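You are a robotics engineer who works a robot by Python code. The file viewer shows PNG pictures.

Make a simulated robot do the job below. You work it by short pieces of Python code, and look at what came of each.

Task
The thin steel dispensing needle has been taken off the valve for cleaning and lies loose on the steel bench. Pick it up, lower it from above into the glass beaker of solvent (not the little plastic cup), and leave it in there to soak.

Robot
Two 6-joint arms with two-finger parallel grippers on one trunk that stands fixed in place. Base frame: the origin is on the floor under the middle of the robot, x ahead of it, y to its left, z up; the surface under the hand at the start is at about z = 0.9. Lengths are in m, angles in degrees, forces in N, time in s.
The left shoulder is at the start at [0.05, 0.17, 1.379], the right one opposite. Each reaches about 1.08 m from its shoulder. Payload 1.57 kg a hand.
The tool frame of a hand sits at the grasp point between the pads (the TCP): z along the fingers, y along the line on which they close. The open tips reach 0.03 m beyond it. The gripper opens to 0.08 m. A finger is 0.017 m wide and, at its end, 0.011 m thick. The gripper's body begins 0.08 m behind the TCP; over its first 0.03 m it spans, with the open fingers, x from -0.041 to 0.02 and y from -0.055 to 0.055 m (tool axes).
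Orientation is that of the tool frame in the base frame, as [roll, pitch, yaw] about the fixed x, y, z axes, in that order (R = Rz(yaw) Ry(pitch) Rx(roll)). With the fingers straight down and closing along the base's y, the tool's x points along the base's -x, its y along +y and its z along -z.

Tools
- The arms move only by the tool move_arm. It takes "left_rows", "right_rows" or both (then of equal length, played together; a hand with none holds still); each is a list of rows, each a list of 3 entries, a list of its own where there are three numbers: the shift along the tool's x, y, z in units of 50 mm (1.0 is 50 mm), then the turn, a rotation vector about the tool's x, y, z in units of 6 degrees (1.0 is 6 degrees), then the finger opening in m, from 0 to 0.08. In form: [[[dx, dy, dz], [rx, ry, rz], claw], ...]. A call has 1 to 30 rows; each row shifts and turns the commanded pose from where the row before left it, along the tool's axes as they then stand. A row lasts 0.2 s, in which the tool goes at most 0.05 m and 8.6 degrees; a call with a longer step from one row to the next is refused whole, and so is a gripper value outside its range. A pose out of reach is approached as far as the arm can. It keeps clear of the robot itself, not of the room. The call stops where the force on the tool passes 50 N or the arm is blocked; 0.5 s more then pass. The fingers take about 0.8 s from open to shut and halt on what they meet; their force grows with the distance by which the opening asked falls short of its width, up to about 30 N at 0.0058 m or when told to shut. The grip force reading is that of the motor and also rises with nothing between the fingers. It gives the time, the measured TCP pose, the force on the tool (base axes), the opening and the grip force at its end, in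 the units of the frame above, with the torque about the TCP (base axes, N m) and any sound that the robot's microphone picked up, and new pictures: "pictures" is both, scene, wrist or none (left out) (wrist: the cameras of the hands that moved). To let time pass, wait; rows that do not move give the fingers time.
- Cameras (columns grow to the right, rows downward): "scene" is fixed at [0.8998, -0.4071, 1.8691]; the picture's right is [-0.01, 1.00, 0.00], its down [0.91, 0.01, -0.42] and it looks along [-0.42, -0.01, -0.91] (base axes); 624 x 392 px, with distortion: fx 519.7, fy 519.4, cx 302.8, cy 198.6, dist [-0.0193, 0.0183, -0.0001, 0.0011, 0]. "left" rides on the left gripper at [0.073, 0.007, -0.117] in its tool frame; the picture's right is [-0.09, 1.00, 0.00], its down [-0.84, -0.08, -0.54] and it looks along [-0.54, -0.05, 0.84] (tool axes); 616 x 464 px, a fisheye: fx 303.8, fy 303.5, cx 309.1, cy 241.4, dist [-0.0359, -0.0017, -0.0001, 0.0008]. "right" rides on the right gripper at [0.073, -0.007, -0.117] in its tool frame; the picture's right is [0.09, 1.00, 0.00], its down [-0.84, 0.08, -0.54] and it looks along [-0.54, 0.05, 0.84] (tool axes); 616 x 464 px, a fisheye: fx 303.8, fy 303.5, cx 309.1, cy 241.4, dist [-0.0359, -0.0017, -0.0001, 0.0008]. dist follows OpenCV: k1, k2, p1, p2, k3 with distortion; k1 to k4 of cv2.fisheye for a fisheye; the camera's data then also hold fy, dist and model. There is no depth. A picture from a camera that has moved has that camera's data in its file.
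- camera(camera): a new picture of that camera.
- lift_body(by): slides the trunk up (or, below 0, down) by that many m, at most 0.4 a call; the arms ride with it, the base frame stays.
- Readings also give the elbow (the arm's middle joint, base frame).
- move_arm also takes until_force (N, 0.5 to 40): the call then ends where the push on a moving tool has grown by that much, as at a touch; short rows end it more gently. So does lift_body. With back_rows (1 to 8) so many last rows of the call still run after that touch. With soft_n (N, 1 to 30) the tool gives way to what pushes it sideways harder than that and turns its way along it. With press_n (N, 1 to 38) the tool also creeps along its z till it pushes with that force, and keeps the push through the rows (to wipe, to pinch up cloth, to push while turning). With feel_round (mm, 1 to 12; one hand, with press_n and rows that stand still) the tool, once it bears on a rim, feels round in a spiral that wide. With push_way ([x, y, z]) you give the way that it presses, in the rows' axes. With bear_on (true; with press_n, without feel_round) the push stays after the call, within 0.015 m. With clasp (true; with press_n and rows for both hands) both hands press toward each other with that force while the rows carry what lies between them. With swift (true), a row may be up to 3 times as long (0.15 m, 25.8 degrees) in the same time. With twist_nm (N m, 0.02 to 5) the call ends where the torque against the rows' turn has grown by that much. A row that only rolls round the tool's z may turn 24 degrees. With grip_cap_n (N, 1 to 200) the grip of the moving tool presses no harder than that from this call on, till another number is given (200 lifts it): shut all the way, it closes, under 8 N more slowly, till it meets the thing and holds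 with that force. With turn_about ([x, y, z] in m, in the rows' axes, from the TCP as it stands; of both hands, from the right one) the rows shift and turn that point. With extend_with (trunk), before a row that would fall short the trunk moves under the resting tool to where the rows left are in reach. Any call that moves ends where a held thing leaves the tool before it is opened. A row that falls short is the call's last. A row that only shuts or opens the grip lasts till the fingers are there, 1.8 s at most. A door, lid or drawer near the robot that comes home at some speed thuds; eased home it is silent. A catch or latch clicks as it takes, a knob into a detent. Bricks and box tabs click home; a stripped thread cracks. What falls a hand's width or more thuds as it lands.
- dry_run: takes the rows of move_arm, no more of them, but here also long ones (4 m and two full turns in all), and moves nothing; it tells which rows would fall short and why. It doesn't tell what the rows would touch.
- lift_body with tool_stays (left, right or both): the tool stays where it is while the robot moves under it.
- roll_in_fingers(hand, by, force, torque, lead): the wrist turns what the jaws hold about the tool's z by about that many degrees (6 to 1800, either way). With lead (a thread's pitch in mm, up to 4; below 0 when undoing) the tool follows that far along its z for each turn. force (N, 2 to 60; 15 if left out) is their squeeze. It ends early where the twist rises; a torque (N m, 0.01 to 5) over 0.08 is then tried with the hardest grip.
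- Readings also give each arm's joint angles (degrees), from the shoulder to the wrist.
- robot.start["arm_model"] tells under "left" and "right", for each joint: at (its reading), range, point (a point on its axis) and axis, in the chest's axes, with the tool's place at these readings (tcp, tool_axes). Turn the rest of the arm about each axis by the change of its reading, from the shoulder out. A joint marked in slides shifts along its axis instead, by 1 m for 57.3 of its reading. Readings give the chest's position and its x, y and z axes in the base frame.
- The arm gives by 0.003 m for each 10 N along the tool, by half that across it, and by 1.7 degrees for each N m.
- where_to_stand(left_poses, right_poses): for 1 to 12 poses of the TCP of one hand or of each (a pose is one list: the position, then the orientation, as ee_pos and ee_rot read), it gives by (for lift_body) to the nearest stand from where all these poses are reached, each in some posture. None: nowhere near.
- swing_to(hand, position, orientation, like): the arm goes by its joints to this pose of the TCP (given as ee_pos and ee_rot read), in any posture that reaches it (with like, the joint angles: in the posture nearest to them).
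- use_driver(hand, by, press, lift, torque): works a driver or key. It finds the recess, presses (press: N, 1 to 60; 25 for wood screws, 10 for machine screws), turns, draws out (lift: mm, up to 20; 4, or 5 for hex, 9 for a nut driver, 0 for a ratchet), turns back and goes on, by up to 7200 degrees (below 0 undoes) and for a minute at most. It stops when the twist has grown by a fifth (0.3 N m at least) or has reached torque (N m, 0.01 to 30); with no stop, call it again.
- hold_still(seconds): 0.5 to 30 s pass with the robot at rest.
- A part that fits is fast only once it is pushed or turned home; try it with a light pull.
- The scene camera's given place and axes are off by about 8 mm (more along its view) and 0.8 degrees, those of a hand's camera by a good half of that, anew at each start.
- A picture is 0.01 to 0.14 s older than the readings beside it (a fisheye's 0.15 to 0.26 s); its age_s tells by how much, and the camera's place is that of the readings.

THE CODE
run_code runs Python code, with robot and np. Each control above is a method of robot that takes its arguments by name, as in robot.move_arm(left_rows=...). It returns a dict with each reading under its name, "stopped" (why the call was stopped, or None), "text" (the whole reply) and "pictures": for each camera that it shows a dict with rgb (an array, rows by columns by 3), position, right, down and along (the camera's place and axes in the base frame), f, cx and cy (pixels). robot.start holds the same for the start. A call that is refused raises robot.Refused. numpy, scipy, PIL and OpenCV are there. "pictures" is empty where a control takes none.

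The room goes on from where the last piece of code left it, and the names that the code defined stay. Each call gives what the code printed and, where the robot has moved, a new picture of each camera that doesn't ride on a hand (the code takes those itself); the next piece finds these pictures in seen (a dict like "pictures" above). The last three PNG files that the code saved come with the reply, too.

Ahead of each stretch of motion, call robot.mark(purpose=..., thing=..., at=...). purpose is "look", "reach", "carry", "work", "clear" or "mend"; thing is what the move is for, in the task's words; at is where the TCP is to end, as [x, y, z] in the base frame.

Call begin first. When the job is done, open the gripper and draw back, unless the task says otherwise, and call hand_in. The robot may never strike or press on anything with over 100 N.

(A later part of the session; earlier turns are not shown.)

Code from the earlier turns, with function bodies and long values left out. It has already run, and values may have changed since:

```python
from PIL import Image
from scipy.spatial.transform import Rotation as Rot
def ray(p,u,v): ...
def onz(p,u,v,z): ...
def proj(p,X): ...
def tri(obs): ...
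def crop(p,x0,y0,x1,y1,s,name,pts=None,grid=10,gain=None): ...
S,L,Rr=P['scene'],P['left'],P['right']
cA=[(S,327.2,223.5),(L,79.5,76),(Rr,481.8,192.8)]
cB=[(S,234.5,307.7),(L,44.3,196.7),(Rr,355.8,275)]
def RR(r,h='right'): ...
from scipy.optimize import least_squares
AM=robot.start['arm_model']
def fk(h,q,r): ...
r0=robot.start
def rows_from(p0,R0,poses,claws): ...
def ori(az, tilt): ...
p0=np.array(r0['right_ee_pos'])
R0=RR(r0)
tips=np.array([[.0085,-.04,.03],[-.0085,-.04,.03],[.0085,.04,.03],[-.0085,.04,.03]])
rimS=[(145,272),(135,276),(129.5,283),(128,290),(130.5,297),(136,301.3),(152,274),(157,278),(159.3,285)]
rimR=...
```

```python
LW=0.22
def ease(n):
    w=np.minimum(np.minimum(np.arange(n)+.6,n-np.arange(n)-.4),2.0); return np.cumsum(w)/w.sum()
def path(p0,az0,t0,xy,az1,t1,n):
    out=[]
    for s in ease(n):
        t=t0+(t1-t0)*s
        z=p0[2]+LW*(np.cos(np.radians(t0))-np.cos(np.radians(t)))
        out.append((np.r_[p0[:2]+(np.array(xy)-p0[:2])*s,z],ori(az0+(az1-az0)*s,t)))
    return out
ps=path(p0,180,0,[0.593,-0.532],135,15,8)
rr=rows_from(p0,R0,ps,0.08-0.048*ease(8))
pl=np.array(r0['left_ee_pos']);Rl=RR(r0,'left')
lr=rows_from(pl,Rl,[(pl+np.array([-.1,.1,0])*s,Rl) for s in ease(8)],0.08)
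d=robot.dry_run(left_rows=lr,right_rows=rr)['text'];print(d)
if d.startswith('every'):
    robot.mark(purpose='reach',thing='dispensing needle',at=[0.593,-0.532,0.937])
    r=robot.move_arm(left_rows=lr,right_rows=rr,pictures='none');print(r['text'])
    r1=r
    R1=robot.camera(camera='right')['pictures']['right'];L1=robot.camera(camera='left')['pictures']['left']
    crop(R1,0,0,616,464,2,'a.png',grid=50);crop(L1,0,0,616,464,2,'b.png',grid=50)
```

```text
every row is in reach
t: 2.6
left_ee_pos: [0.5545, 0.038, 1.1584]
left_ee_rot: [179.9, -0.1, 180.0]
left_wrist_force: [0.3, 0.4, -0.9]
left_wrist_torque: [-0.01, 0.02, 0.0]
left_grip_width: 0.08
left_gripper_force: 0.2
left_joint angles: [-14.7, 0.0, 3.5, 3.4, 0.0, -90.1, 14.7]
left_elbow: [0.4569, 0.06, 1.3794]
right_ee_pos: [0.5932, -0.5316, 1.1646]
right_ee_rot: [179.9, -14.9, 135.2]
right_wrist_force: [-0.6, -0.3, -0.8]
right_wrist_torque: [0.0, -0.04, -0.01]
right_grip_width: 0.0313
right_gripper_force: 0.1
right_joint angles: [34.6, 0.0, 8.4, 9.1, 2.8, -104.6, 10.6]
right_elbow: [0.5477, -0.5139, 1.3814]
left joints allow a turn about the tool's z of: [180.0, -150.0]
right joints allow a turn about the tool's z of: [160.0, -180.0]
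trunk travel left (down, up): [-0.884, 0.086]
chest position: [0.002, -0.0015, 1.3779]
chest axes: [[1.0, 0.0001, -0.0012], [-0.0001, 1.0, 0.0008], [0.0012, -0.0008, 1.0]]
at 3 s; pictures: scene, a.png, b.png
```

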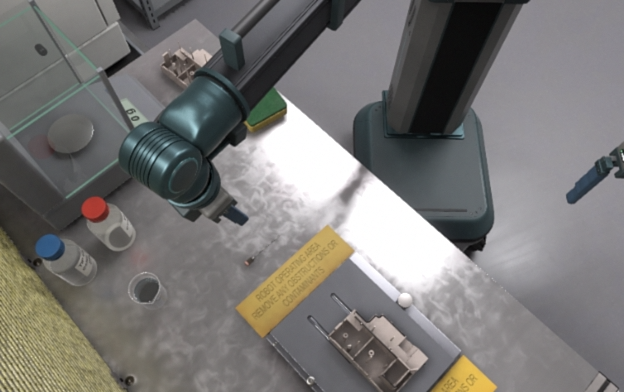

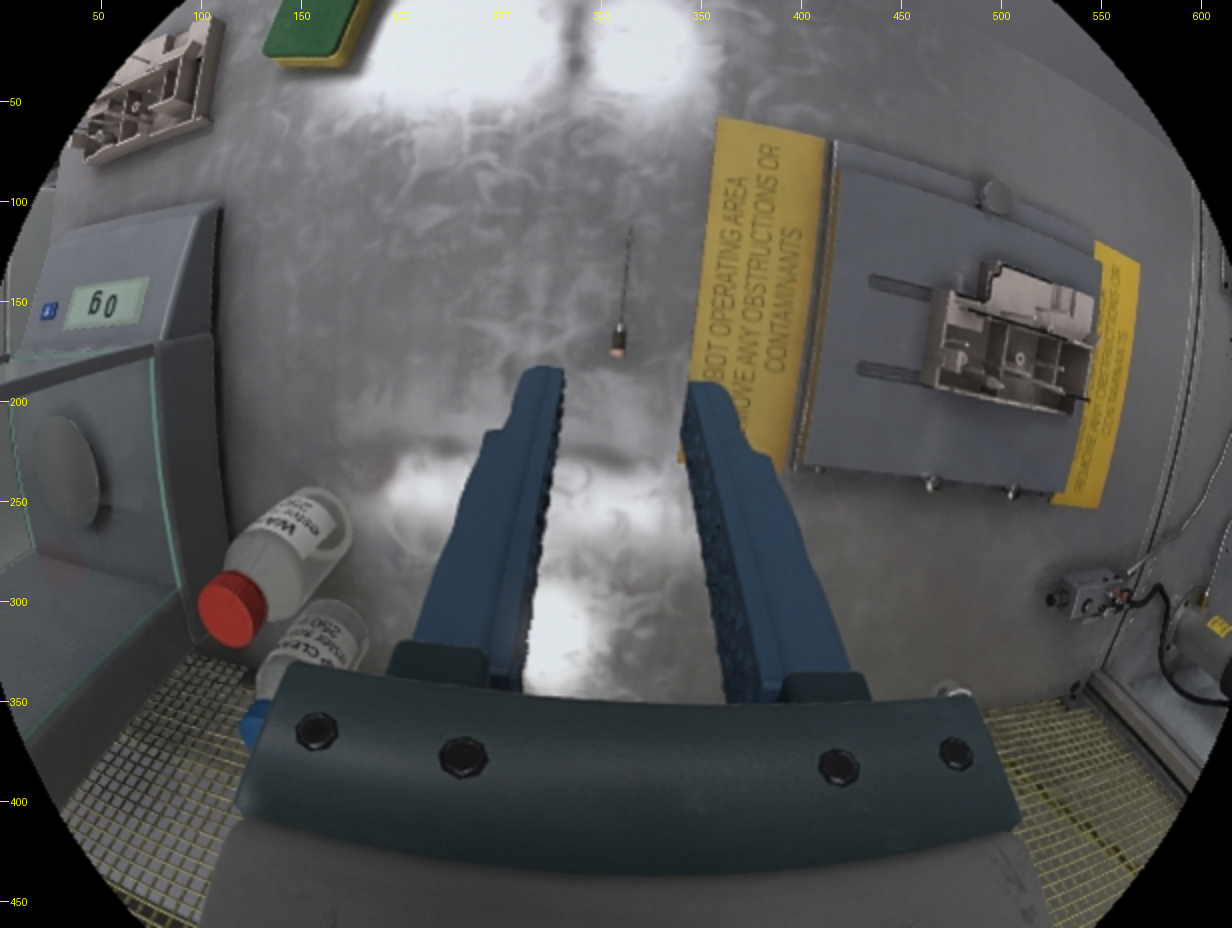

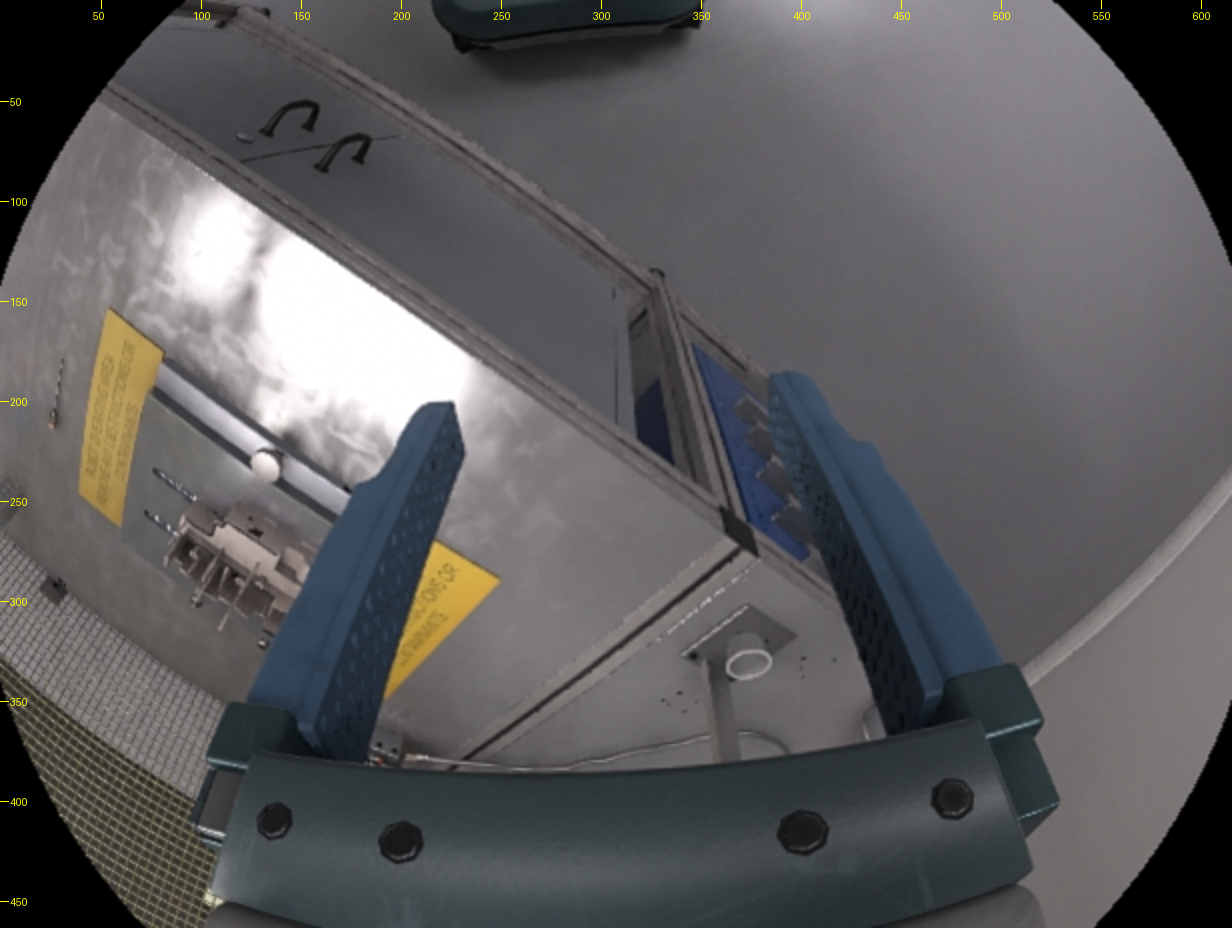

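```python
crop(R1,270,100,370,230,8,'a.png')
r=robot.lift_body(by=-0.19);print(r['text']);r2=r
R2=robot.camera(camera='right')['pictures']['right']
crop(R2,0,0,616,464,2,'b.png',grid=50)
crop(R2,260,55,370,225,6,'c.png')
```

```text
t: 5.3
left_ee_pos: [0.5526, 0.0373, 0.9684]
left_ee_rot: [179.9, -0.1, 180.0]
left_wrist_force: [-0.4, 0.1, -0.4]
left_wrist_torque: [-0.01, -0.03, -0.03]
left_grip_width: 0.08
left_gripper_force: 0.1
left_joint angles: [-14.7, 0.0, 3.5, 3.4, -0.1, -90.1, 14.7]
left_elbow: [0.4568, 0.0655, 1.1897]
right_ee_pos: [0.5928, -0.5315, 0.9753]
right_ee_rot: [179.9, -14.9, 135.2]
right_wrist_force: [-0.3, -0.7, 0.9]
right_wrist_torque: [0.0, -0.03, -0.02]
right_grip_width: 0.0313
right_gripper_force: 0.0
right_joint angles: [34.5, 0.0, 8.4, 9.1, 2.8, -104.6, 10.7]
right_elbow: [0.5491, -0.5131, 1.1914]
trunk travel left (down, up): [-0.694, 0.276]
chest position: [0.0017, -0.0008, 1.1889]
chest axes: [[1.0, 0.0, -0.0011], [0.0, 1.0, 0.0008], [0.0011, -0.0008, 1.0]]
at 5 s; pictures: scene, a.png, b.png, c.png
```

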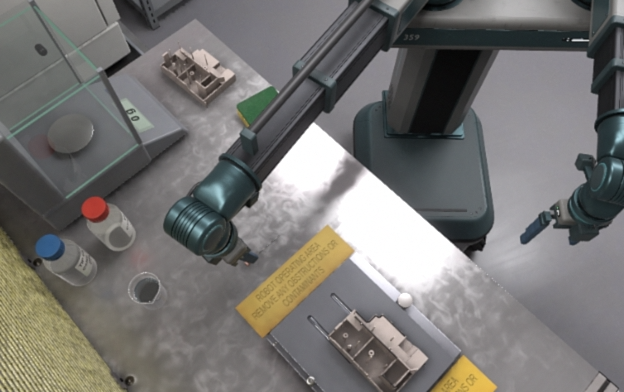

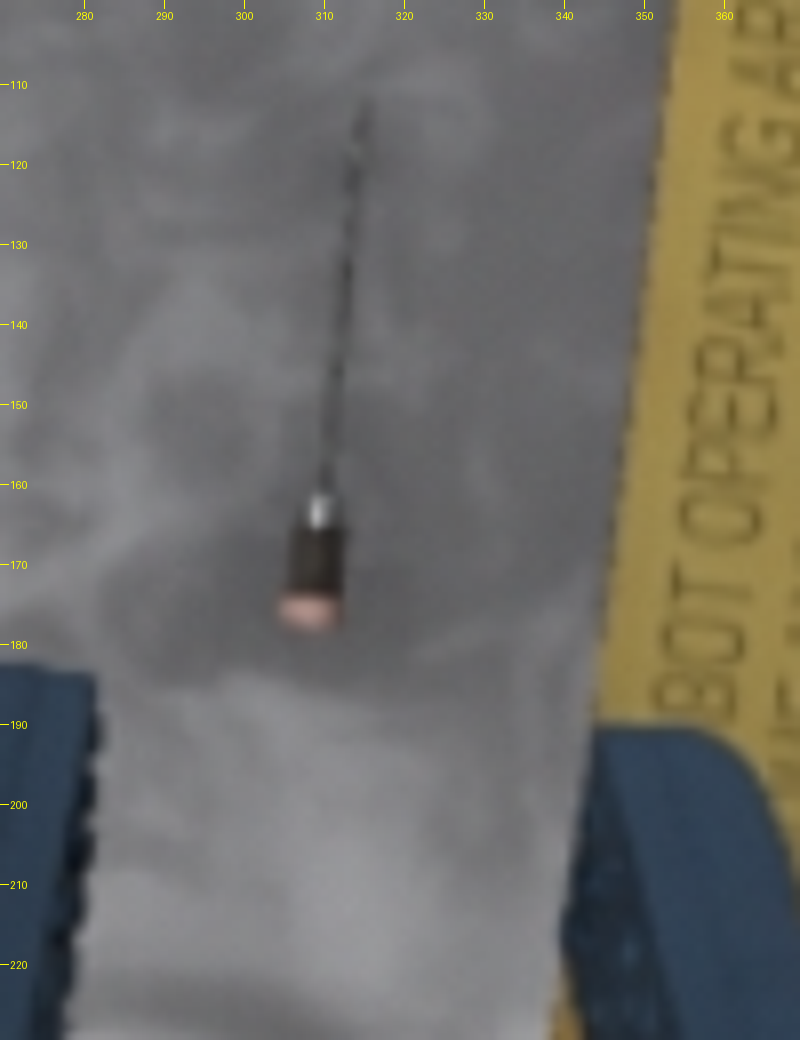

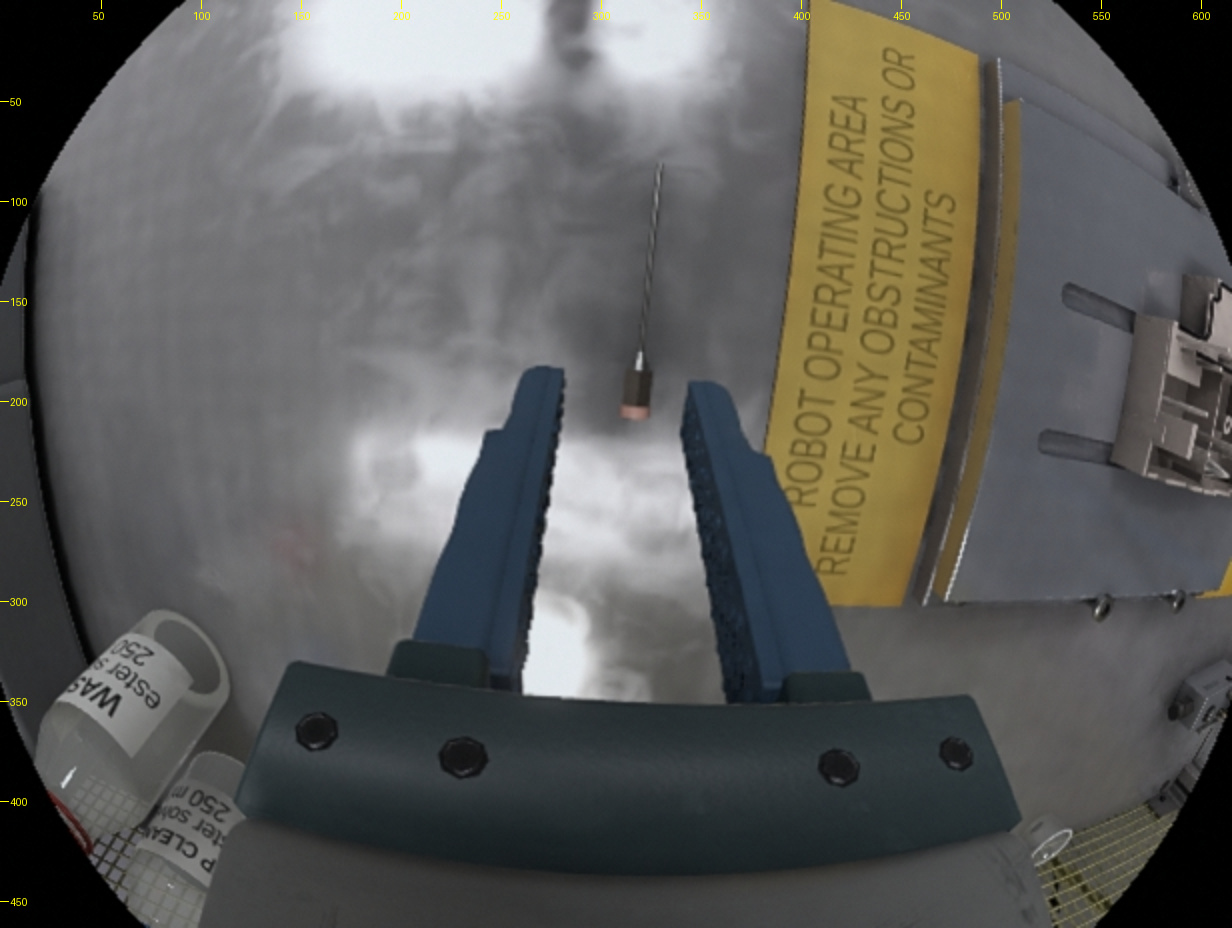

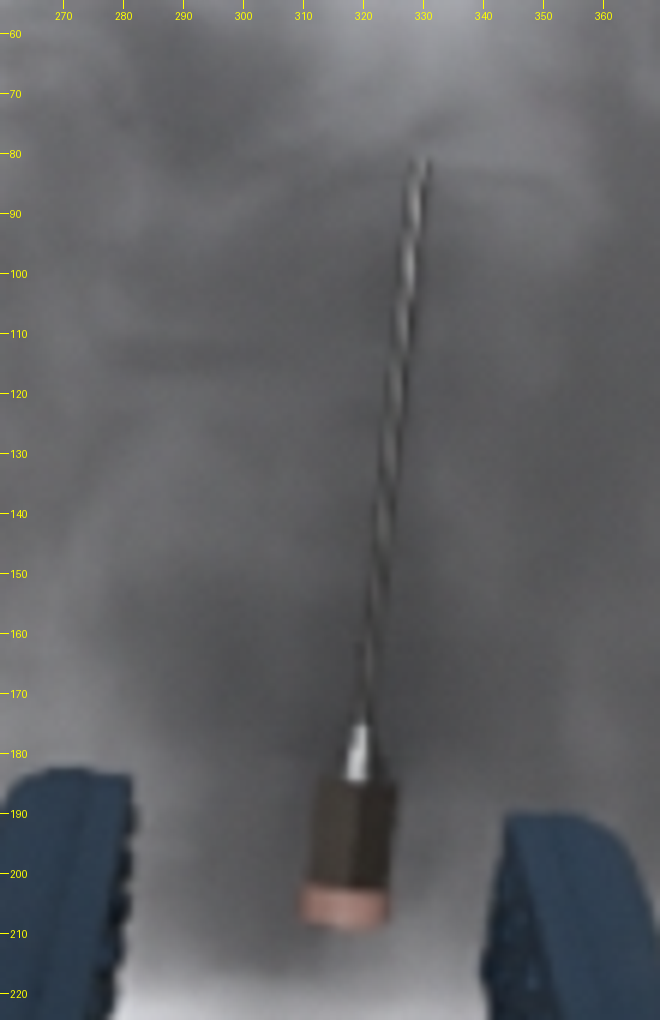

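```python
def sheet(items,name,w=24,s=12,cols=4):
    ims=[]
    for p,u,v in items:
        x0=max(0,int(u)-w//2);y0=max(0,int(v)-w//2)
        crop(p,x0,y0,x0+w,y0+w,s,'/tmp/_t.bmp',pts=[(u,v)],grid=5);ims.append(Image.open('/tmp/_t.bmp').copy())
    W=w*s+4;o=Image.new('RGB',(W*cols,W*((len(ims)+cols-1)//cols)))
    for i,m in enumerate(ims):o.paste(m,(W*(i%cols),W*(i//cols)))
    o.save(name)
sheet([(R1,358,57.5),(R1,338.5,231),(R1,412,69),(R2,489,27),(R2,450,302),(Rr,379,301),(Rr,495.5,227.5),(Rr,481.8,192.8),(Rr,355.8,275),(R1,569,131),(R1,548,253),(Rr,523,322),(L,304,234),(L,222,319),(L1,250,289),(S,496.5,386.5)],'a.png')
sheet([(R1,465,241),(R2,550,303),(Rr,413.5,337),(L,111.5,257),(S,310.5,380),(R1,216,303),(Rr,164,236),(S,94,208),(L1,54,153),(L1,38.5,246),(L1,81.5,174),(L1,60,263),(R2,281.5,183.5),(R2,279,212),(R2,343.5,190),(R2,339.5,217)],'b.png')
```

```text
at 5 s; pictures: a.png, b.png
```

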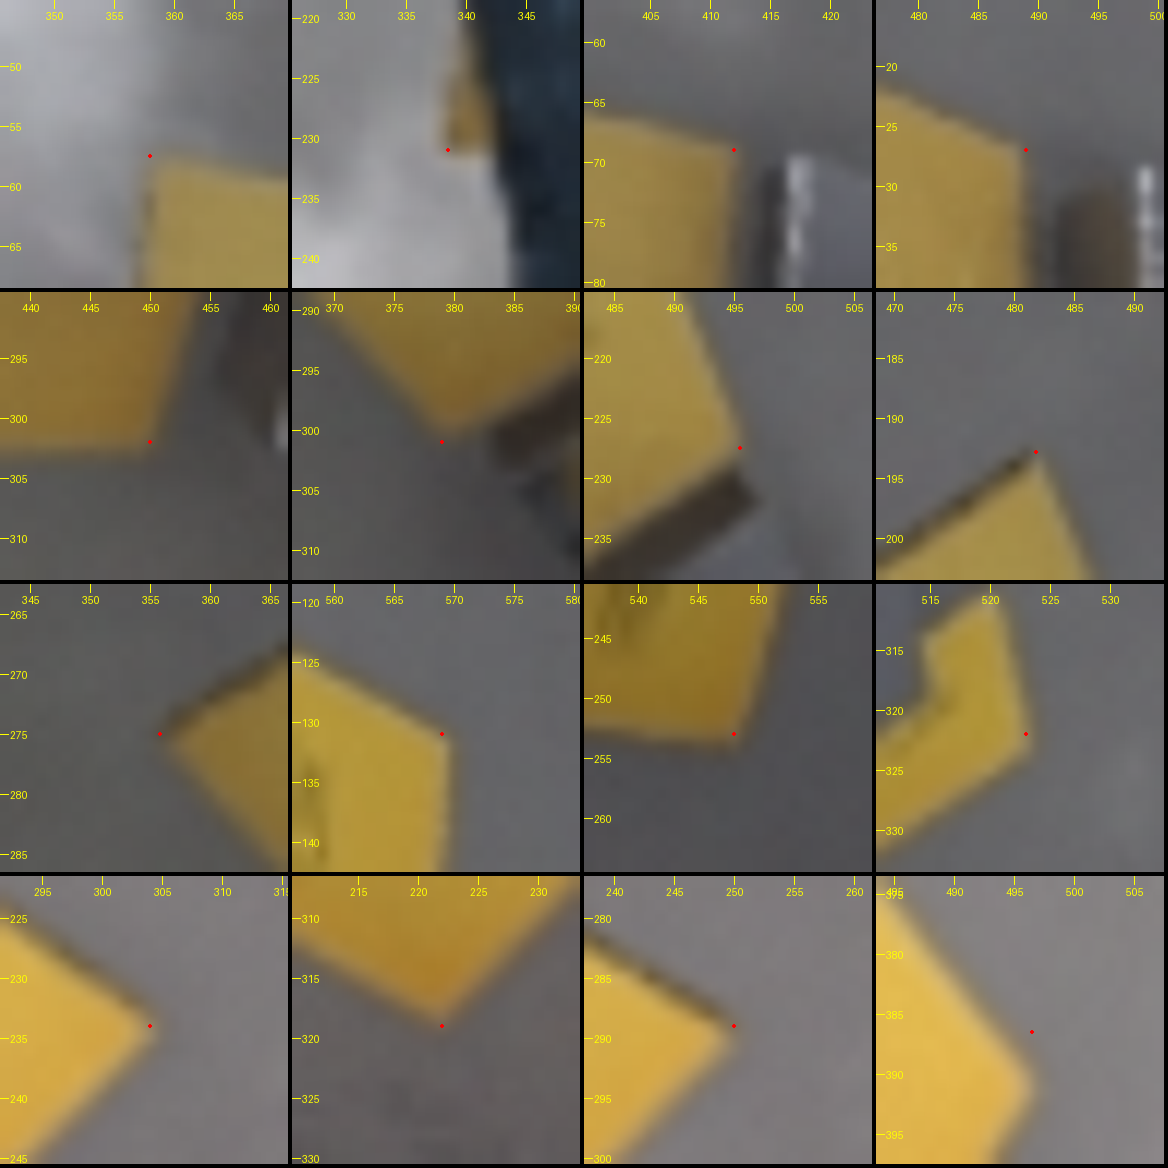

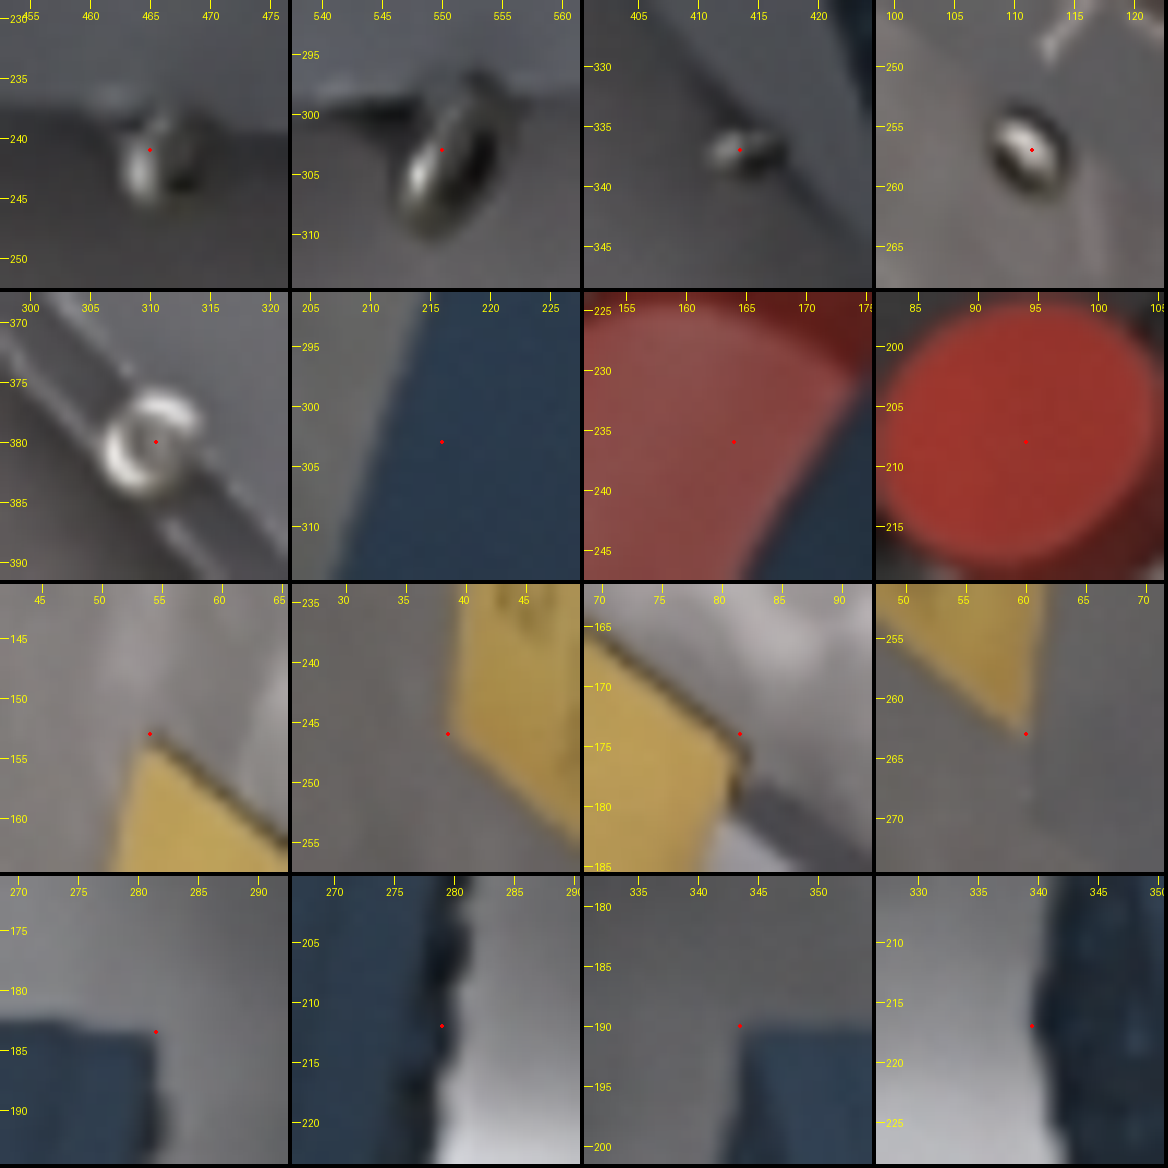

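```python
def corr(p,e):
    M=np.stack([p['right'],p['down'],p['along']],1); M=Rot.from_matrix(M).as_matrix()
    q=dict(p); q['position']=p['position']+M@e[:3]
    N=M@Rot.from_rotvec(e[3:]).as_matrix(); q['right'],q['down'],q['along']=N.T
    return q
V={'S':(S,0),'L':(L,1),'L1':(L1,1),'R0':(Rr,2),'R1':(R1,2),'R2':(R2,2)}
OB={
'A':{'S':(327.2,223.5),'L':(79.5,76.3),'R0':(481.8,193),'R1':(358,57.5),'L1':(54,153.3)},
'B':{'S':(234.5,307.7),'L':(44.3,196.7),'R0':(356,275.2),'R1':(338.3,231.3),'L1':(38.5,246)},
'C':{'S':(354.5,250),'L':(111.5,98.3),'R0':(495.7,227.7),'R1':(412,69),'R2':(488.8,27),'L1':(81.7,175.3)},
'D':{'S':(262,337.7),'L':(68,216),'R0':(379,301),'R2':(450,302.5),'L1':(60,263.3)},
'E':{'R1':(569.6,131.3),'R0':(523.5,323.3),'L':(304.5,234.3),'L1':(250,289.8)},
'F':{'R1':(548.3,254),'L':(222,319)},
'hub':{'S':(246.0,262.7),'L':(33.5,154.8),'R0':(378.2,233.2),'R1':(308,175.6),'R2':(317,205.3)},
'tip':{'S':(279,234.7),'L':(46.3,110.7),'R0':(425,199.3),'R1':(315.2,111.7),'R2':(329.8,80.5)},
'pin':{'R1':(466,241.7),'R2':(550.3,304),'R0':(414,337.3),'L':(111.3,257.3),'S':(310,380.3)},
'red':{'S':(93,207.5),'R1':(113.5,304)},
}
names=list(OB)
FING=[(Rr,r0,0.0801,[(236.3,180.7),(236.5,208),(387.5,194.7),(381.3,220.5)]),(R2,r2,0.0313,[(281.5,183.7),None,(343.5,190),(339.5,216.5)])]
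def res(x,detail=False):
    E=x[:18].reshape(3,6); fx=x[18:22]; bk=x[22:26]; X=x[26:].reshape(-1,3)
    C={k:corr(p,E[i]) for k,(p,i) in V.items()}
    o=[]
    for n,Xi in zip(names,X):
        for k,uv in OB[n].items():
            d=proj(C[k],Xi)[0]-uv; o+=list(d/(0.6 if n not in('red','pin') else 1.2))
            if detail: print(n,k,d.round(1),end=' | ')
    for p,r,w,uvs in FING:
        h=w/2+fx[0]
        T=np.array([[.0085+fx[1],-h,.03+fx[2]],[-.0085+fx[3],-h,.03+fx[2]],[.0085+fx[1],h,.03+fx[2]],[-.0085+fx[3],h,.03+fx[2]]])
        pr=proj(corr(p,E[2]),RR(r).apply(T)+r['right_ee_pos'])
        for a,b in zip(pr,uvs):
            if b is not None:
                o+=list((a-b)/1.0)
                if detail: print('f',(a-b).round(1),end=' | ')
    for k,pts in (('S',rimS),('R0',rimR)):
        Y=np.array([onz(C[k],*a,bk[2])[:2] for a in pts]); o+=list((np.linalg.norm(Y-bk[:2],axis=1)-bk[3])/0.0015)
    zs=X[:6,2]; o+=list((zs-zs.mean())/0.0004)
    o+=list(E[0]/[.006,.006,.01,.01,.01,.01])+list(E[1]/[.003,.003,.005,.007,.007,.007])+list(E[2]/[.003,.003,.005,.007,.007,.007])+list(fx/0.001)
    return np.array(o)
x0=np.r_[np.zeros(22),.66,-.70,.965,.027,np.concatenate([tri([(V[k][0],*uv) for k,uv in OB[n].items()])[0] for n in names])]
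f=least_squares(res,x0,x_scale=1e-3);res(f.x,True)
E=f.x[:18].reshape(3,6);print('\n',E.round(4),f.x[18:22].round(4),'beaker',f.x[22:26].round(4))
sd=np.sqrt(np.diag(np.linalg.inv(f.jac.T@f.jac)))
for n,X,s in zip(names,f.x[26:].reshape(-1,3),sd[26:].reshape(-1,3)):print(n,X.round(4),s.round(4))
XX=dict(zip(names,f.x[26:].reshape(-1,3)))
c2=corr(R2,E[2])
for uv in ((316.7,208.5),(317.3,202),(319,184.5),(320,175),(311.5,193),(325,194)):print(uv,onz(c2,*uv,XX['hub'][2]).round(4))
```

```text
A S [-0.3  0. ] | A L [0.  0.1] | A R0 [-0.3  0.3] | A R1 [ 0.3 -0.3] | A L1 [-0.3 -0.4] | B S [ 0.1 -0. ] | B L [-0.  -0.6] | B R0 [0.2 0.5] | B R1 [0.1 0.5] | B L1 [-0.3 -0.5] | C S [0.4 0.1] | C L [-0.4  0.2] | C R0 [-0.8 -0.4] | C R1 [ 0.5 -0.1] | C R2 [-0.  -0.6] | C L1 [-0.1  0.5] | D S [-0.3 -0.8] | D L [1.2 1. ] | D R0 [ 0.3 -0.6] | D R2 [-0.7 -0.3] | D L1 [0.7 1.1] | E R1 [0.1 0.2] | E R0 [-0.3 -0.5] | E L [-0.1 -0.3] | E L1 [0.3 0.3] | F R1 [ 0.5 -0. ] | F L [-0.3 -0. ] | hub S [-0.   0.1] | hub L [-0.1 -1.2] | hub R0 [0.3 0.4] | hub R1 [0.3 0.7] | hub R2 [-0.2  0. ] | tip S [0.  0.2] | tip L [ 0.1 -0. ] | tip R0 [0.3 0.2] | tip R1 [-0.2 -0.3] | tip R2 [-0.1  0.2] | pin R1 [0.6 0.9] | pin R2 [ 0.1 -0.7] | pin R0 [-0.5  0. ] | pin L [-0.9 -0.9] | pin S [0.1 0.6] | red S [0.6 1.1] | red R1 [-1.  0.] | f [ 0.9 -1.5] | f [ 0.8 -1.1] | f [ 0.6 -1.6] | f [ 0.5 -1.1] | f [-1.3  1.8] | f [-0.3  1.2] | f [-0.9  2.3] | 
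 [[-0.0036  0.0009  0.0153 -0.0004 -0.0047 -0.0013]
 [ 0.0031  0.0015  0.0043 -0.008   0.0158 -0.0007]
 [-0.0035  0.0035  0.0038 -0.0016  0.0161 -0.0032]] [ 0.0007 -0.0002 -0.0001  0.0002] beaker [ 0.664  -0.6968  0.9667  0.0269]
A [ 0.5134 -0.3733  0.9025] [0.0008 0.001  0.0017]
B [ 0.6829 -0.5436  0.9025] [0.0007 0.0008 0.0018]
C [ 0.5677 -0.3196  0.9024] [0.0007 0.0011 0.0017]
D [ 0.7348 -0.491   0.9028] [0.0008 0.0007 0.0018]
E [ 0.8132 -0.0745  0.9026] [0.0016 0.0017 0.0018]
F [ 0.9841 -0.2457  0.9024] [0.0019 0.0017 0.0018]
hub [ 0.5983 -0.5272  0.908 ] [0.0005 0.0005 0.002 ]
tip [ 0.5385 -0.4669  0.9016] [0.0006 0.0007 0.0019]
pin [ 0.8107 -0.4035  0.9257] [0.0015 0.0012 0.0023]
red [ 0.5441 -0.7826  1.0325] [0.0016 0.0038 0.0048]
(316.7, 208.5) [ 0.5999 -0.5287  0.908 ]
(317.3, 202) [ 0.5968 -0.5256  0.908 ]
(319, 184.5) [ 0.5884 -0.5174  0.908 ]
(320, 175) [ 0.584 -0.513  0.908]
(311.5, 193) [ 0.5897 -0.5247  0.908 ]
(325, 194) [ 0.5958 -0.5183  0.908 ]
at 5 s; pictures: none, as the robot has not moved
```

```python
robot.mark(purpose='reach',thing='dispensing needle',at=[0.5965,-0.5257,0.933])
p=np.array(r['right_ee_pos'])
rr=rows_from(p,ori(135,15),path(p,135,15,[0.5965,-0.5257],135,15,2),0.032)
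r=robot.move_arm(right_rows=rr,pictures='none');print(r['right_ee_pos'],r['right_ee_rot'])
r=robot.lift_body(by=0.9325-r['right_ee_pos'][2],until_force=2.5);print(r['text']);r3=r
R3=robot.camera(camera='right')['pictures']['right']
crop(R3,0,0,616,464,2,'b.png',grid=50)
crop(R3,260,160,370,250,10,'c.png')
```

```text
[0.5975, -0.5256, 0.975] [179.9, -14.9, 135.2]
t: 9.4
left_ee_pos: [0.5538, 0.0373, 0.9258]
left_ee_rot: [179.9, -0.1, 180.0]
left_wrist_force: [0.2, -0.2, 0.9]
left_wrist_torque: [-0.02, 0.01, 0.01]
left_grip_width: 0.08
left_gripper_force: 0.1
left_joint angles: [-14.6, 0.0, 3.5, 3.4, 0.0, -90.1, 14.7]
left_elbow: [0.4563, 0.0638, 1.147]
right_ee_pos: [0.5979, -0.5254, 0.9328]
right_ee_rot: [179.9, -14.8, 135.2]
right_wrist_force: [-0.4, -0.4, -1.3]
right_wrist_torque: [0.02, 0.0, 0.02]
right_grip_width: 0.0313
right_gripper_force: 0.0
right_joint angles: [34.0, 0.0, 8.4, 9.1, 2.9, -104.5, 11.2]
right_elbow: [0.5532, -0.5077, 1.1463]
trunk travel left (down, up): [-0.652, 0.318]
chest position: [0.002, -0.0004, 1.1465]
chest axes: [[1.0, 0.0, -0.0012], [0.0, 1.0, 0.0008], [0.0012, -0.0008, 1.0]]
at 9 s; pictures: scene, b.png, c.png
```

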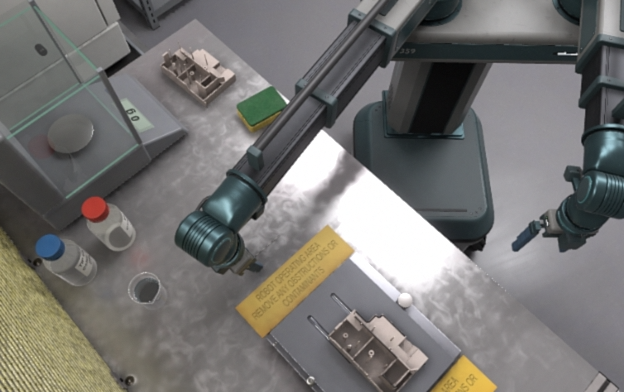

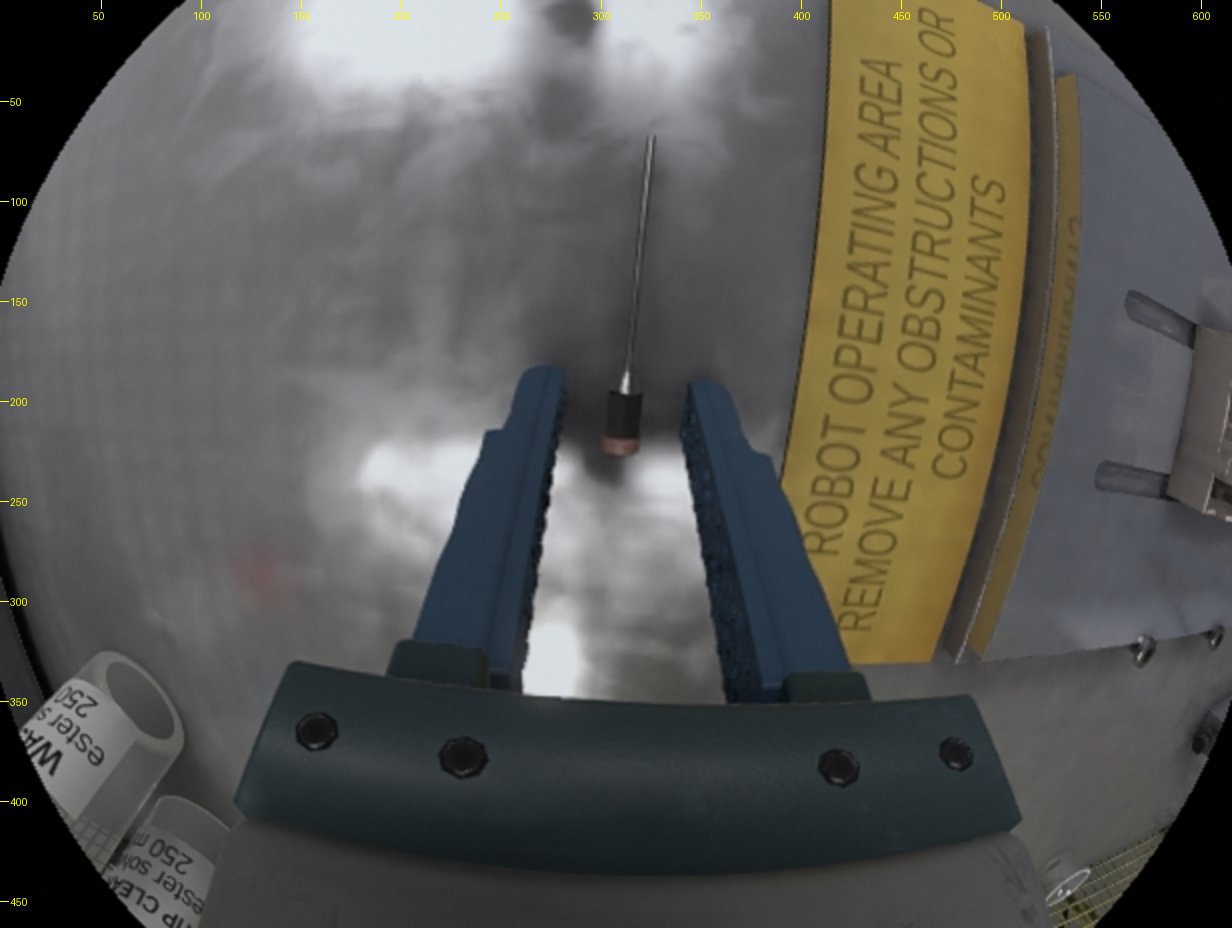

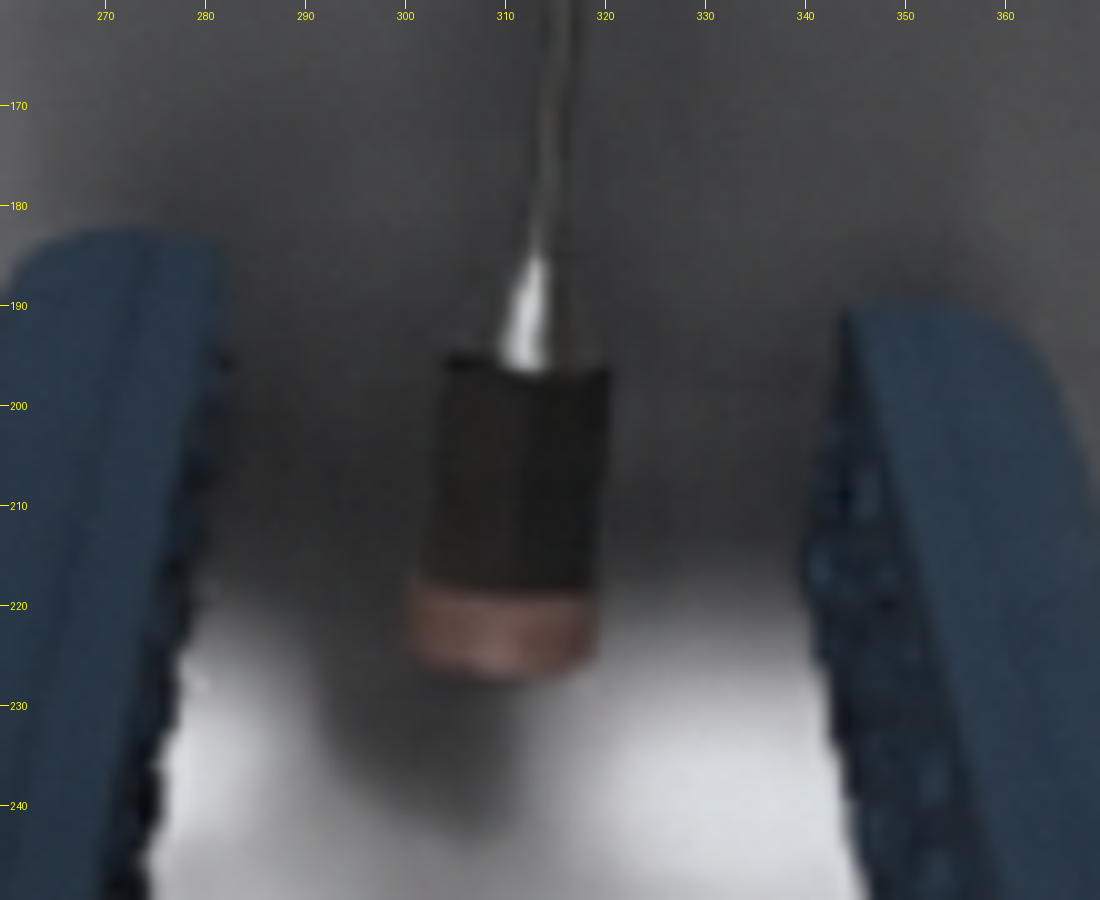

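```python
r=robot.lift_body(by=-0.003,until_force=2.0);print(r['text']);r4=r
R4=robot.camera(camera='right')['pictures']['right']
crop(R4,260,160,370,250,10,'c.png')
```

```text
t: 10.4
left_ee_pos: [0.5539, 0.0382, 0.9233]
left_ee_rot: [179.9, -0.1, 180.0]
left_wrist_force: [-0.4, 0.2, 0.8]
left_wrist_torque: [0.01, 0.0, 0.02]
left_grip_width: 0.08
left_gripper_force: 0.0
left_joint angles: [-14.7, 0.0, 3.5, 3.4, 0.0, -90.1, 14.7]
left_elbow: [0.4573, 0.064, 1.1454]
right_ee_pos: [0.597, -0.5266, 0.931]
right_ee_rot: [180.0, -14.9, 135.2]
right_wrist_force: [0.6, -0.9, 3.6]
right_wrist_torque: [-0.01, 0.04, -0.02]
right_grip_width: 0.0313
right_gripper_force: 0.0
right_joint angles: [34.0, 0.0, 8.4, 9.1, 2.9, -104.5, 11.2]
right_elbow: [0.554, -0.5109, 1.1458]
trunk travel left (down, up): [-0.651, 0.319]
chest position: [0.0012, -0.0007, 1.1452]
chest axes: [[1.0, 0.0, -0.001], [0.0, 1.0, 0.0006], [0.001, -0.0006, 1.0]]
stopped: the force on the tool changed by as much as was asked; the commanded pose is now the measured one
at 10 s; pictures: scene, c.png
```

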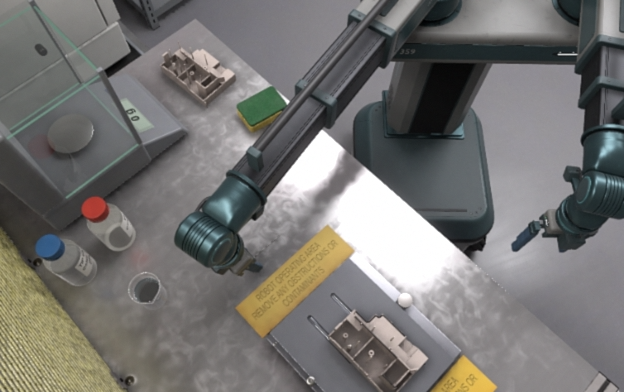

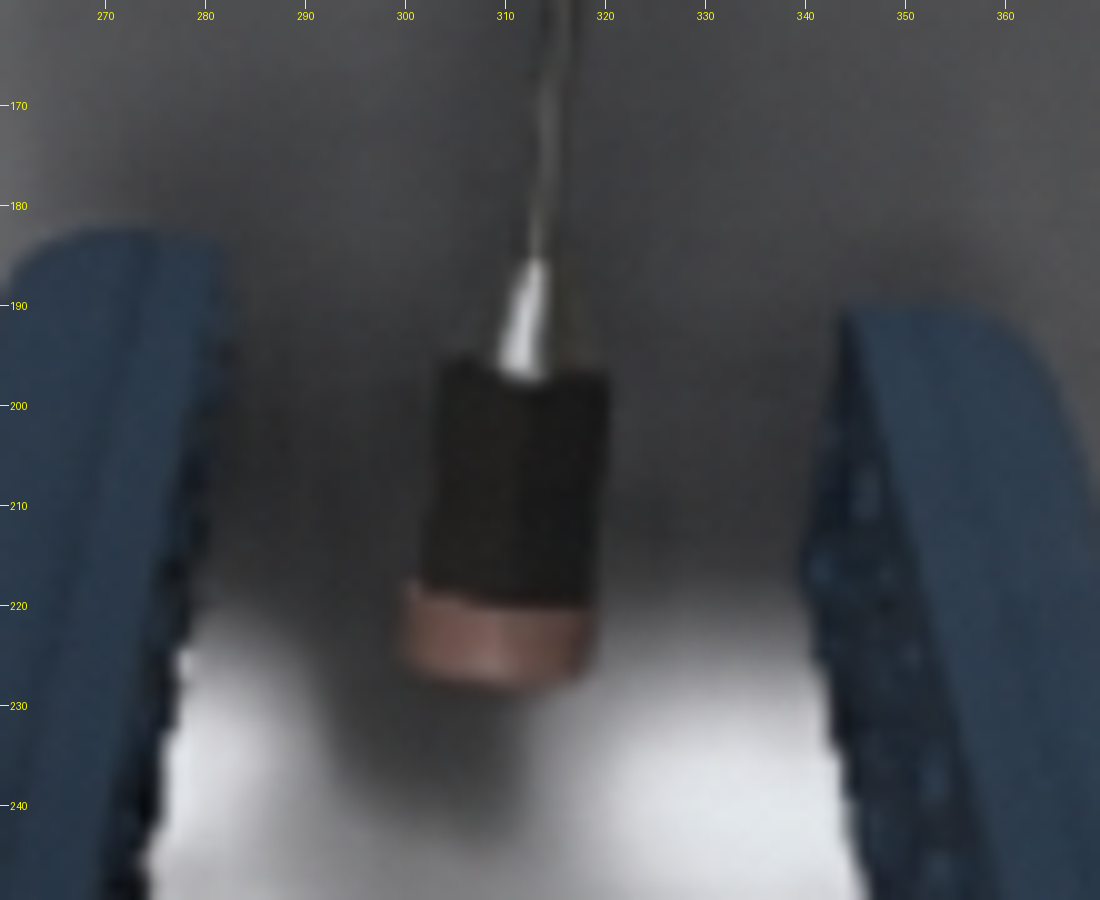

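```python
U=np.array([-1,1,0])/np.sqrt(2)
p=np.array(r['right_ee_pos']);Rg=ori(135,15)
pt=p-0.0025*U+[0,0,0.0003]
rr=rows_from(p,Rg,[(pt,Rg)]*4,[0.02,0.0,0.0,0.0])
r=robot.move_arm(right_rows=rr,grip_cap_n=15,pictures='none');print(r['text']);r5=r
R5=robot.camera(camera='right')['pictures']['right']
crop(R5,260,55,370,250,5,'c.png')
```

```text
t: 12.7
left_ee_pos: [0.5539, 0.0381, 0.9232]
left_ee_rot: [179.9, -0.1, 180.0]
left_wrist_force: [-0.8, 0.2, -0.5]
left_mean force: [-0.12, -0.71, 0.22]
left_wrist_torque: [0.04, 0.04, -0.01]
left_grip_width: 0.08
left_gripper_force: 0.0
left_joint angles: [-14.7, 0.0, 3.5, 3.4, 0.0, -90.1, 14.7]
left_elbow: [0.4563, 0.0652, 1.1448]
right_ee_pos: [0.5988, -0.5282, 0.9307]
right_ee_rot: [180.0, -15.3, 135.2]
right_wrist_force: [-1.2, 0.6, 0.5]
right_mean force: [-0.07, 0.2, -0.14]
right_wrist_torque: [0.0, 0.0, -0.01]
right_grip_width: 0.0092
right_gripper_force: 17.5
right_joint angles: [34.1, 0.0, 8.5, 9.2, 3.0, -104.8, 11.1]
right_elbow: [0.5566, -0.5086, 1.1449]
right joints allow a turn about the tool's z of: [160.0, -180.0]
trunk travel left (down, up): [-0.651, 0.319]
chest position: [0.0014, -0.0008, 1.1452]
chest axes: [[1.0, 0.0, -0.0012], [0.0, 1.0, 0.0008], [0.0012, -0.0008, 1.0]]
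at 13 s; pictures: scene, c.png
```

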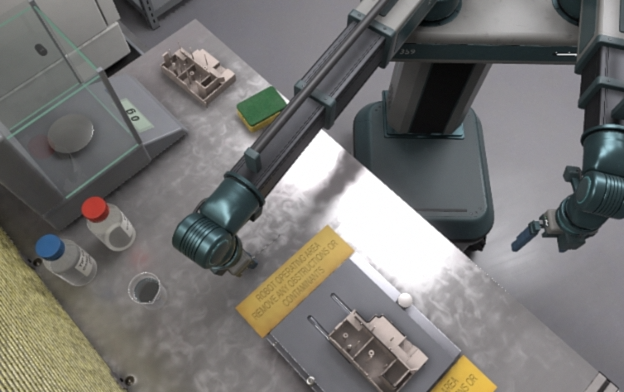

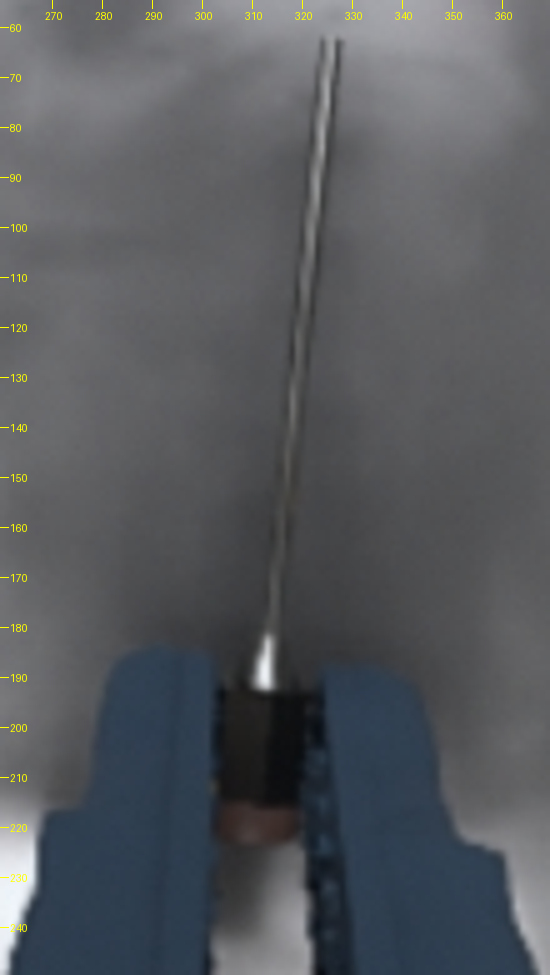

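```python
c5=corr(R5,E[2])
def totool(r,X): return RR(r).inv().apply(np.array(X)-r['right_ee_pos'])
tipT=totool(r5,onz(c5,325.8,62.3,0.9015)); endT=totool(r5,onz(c5,310.5,222,0.9055));print(tipT,endT,np.linalg.norm(tipT-endT))
BK=np.array([0.664,-0.6968,0.966])
Rf=ori(137,-46);Uf=np.array([np.cos(np.radians(137)),np.sin(np.radians(137)),0])
tcp_f=np.r_[BK[:2],0.906]+0.014*Uf-Rf.apply(tipT);print('final tcp',tcp_f)
robot.mark(purpose='carry',thing='dispensing needle',at=tcp_f.round(3).tolist())
r=robot.lift_body(by=0.095);print(r['text']);r6=r
R6=robot.camera(camera='right')['pictures']['right']
crop(R6,260,45,370,250,5,'c.png')
p=np.array(r['right_ee_pos'])
ps=path(p,135,15,tcp_f[:2],137,-46,11)
for q,R in ps:
    t=q+R.apply(tipT);e=q+R.apply(endT);print(t.round(3),round(np.linalg.norm(t[:2]-BK[:2]),3),e.round(3),round(np.linalg.norm(e[:2]-BK[:2]),3))
rr=rows_from(p,ori(135,15),ps,0.0)
print(robot.dry_run(right_rows=rr)['text'])
```

```text
[0.07411212 0.00059656 0.05054773] [-0.00916816  0.00071916  0.02361785] 0.08752622514081862
final tcp [ 0.66441344 -0.69800123  0.99442521]
t: 14.3
left_ee_pos: [0.5543, 0.0368, 1.02]
left_ee_rot: [179.9, -0.1, 180.0]
left_wrist_force: [0.6, 0.0, 0.3]
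left_wrist_torque: [-0.02, -0.03, -0.01]
left_grip_width: 0.08
left_gripper_force: 0.1
left_joint angles: [-14.7, 0.0, 3.5, 3.4, 0.0, -90.1, 14.7]
left_elbow: [0.4557, 0.064, 1.2424]
right_ee_pos: [0.598, -0.5284, 1.0261]
right_ee_rot: [179.9, -14.9, 135.3]
right_wrist_force: [0.4, 0.8, 0.1]
right_wrist_torque: [-0.02, -0.02, 0.0]
right_grip_width: 0.0092
right_gripper_force: 17.7
right_joint angles: [34.1, 0.0, 8.5, 9.2, 2.9, -104.5, 11.1]
right_elbow: [0.5544, -0.5113, 1.2406]
trunk travel left (down, up): [-0.746, 0.224]
chest position: [0.0019, -0.0009, 1.2402]
chest axes: [[1.0, 0.0, -0.0014], [0.0, 1.0, 0.0009], [0.0014, -0.0009, 1.0]]
[ 0.541 -0.474  0.992] 0.254 [ 0.603 -0.536  0.999] 0.172
[ 0.549 -0.492  0.98 ] 0.235 [ 0.611 -0.552  0.996] 0.154
[ 0.56  -0.514  0.969] 0.21 [ 0.62  -0.573  0.995] 0.132
[ 0.572 -0.537  0.962] 0.185 [ 0.629 -0.593  0.997] 0.11
[ 0.584 -0.561  0.959] 0.158 [ 0.638 -0.613  1.002] 0.088
[ 0.596 -0.585  0.959] 0.131 [ 0.647 -0.633  1.011] 0.066
[ 0.61  -0.609  0.962] 0.103 [ 0.656 -0.653  1.023] 0.044
[ 0.624 -0.634  0.97 ] 0.075 [ 0.664 -0.673  1.037] 0.024
[ 0.638 -0.659  0.981] 0.046 [ 0.673 -0.692  1.054] 0.01
[ 0.649 -0.68   0.993] 0.023 [ 0.68  -0.708  1.07 ] 0.019
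[ 0.654 -0.687  0.997] 0.014 [ 0.682 -0.713  1.076] 0.024
every row is in reach
at 14 s; pictures: scene, c.png
```

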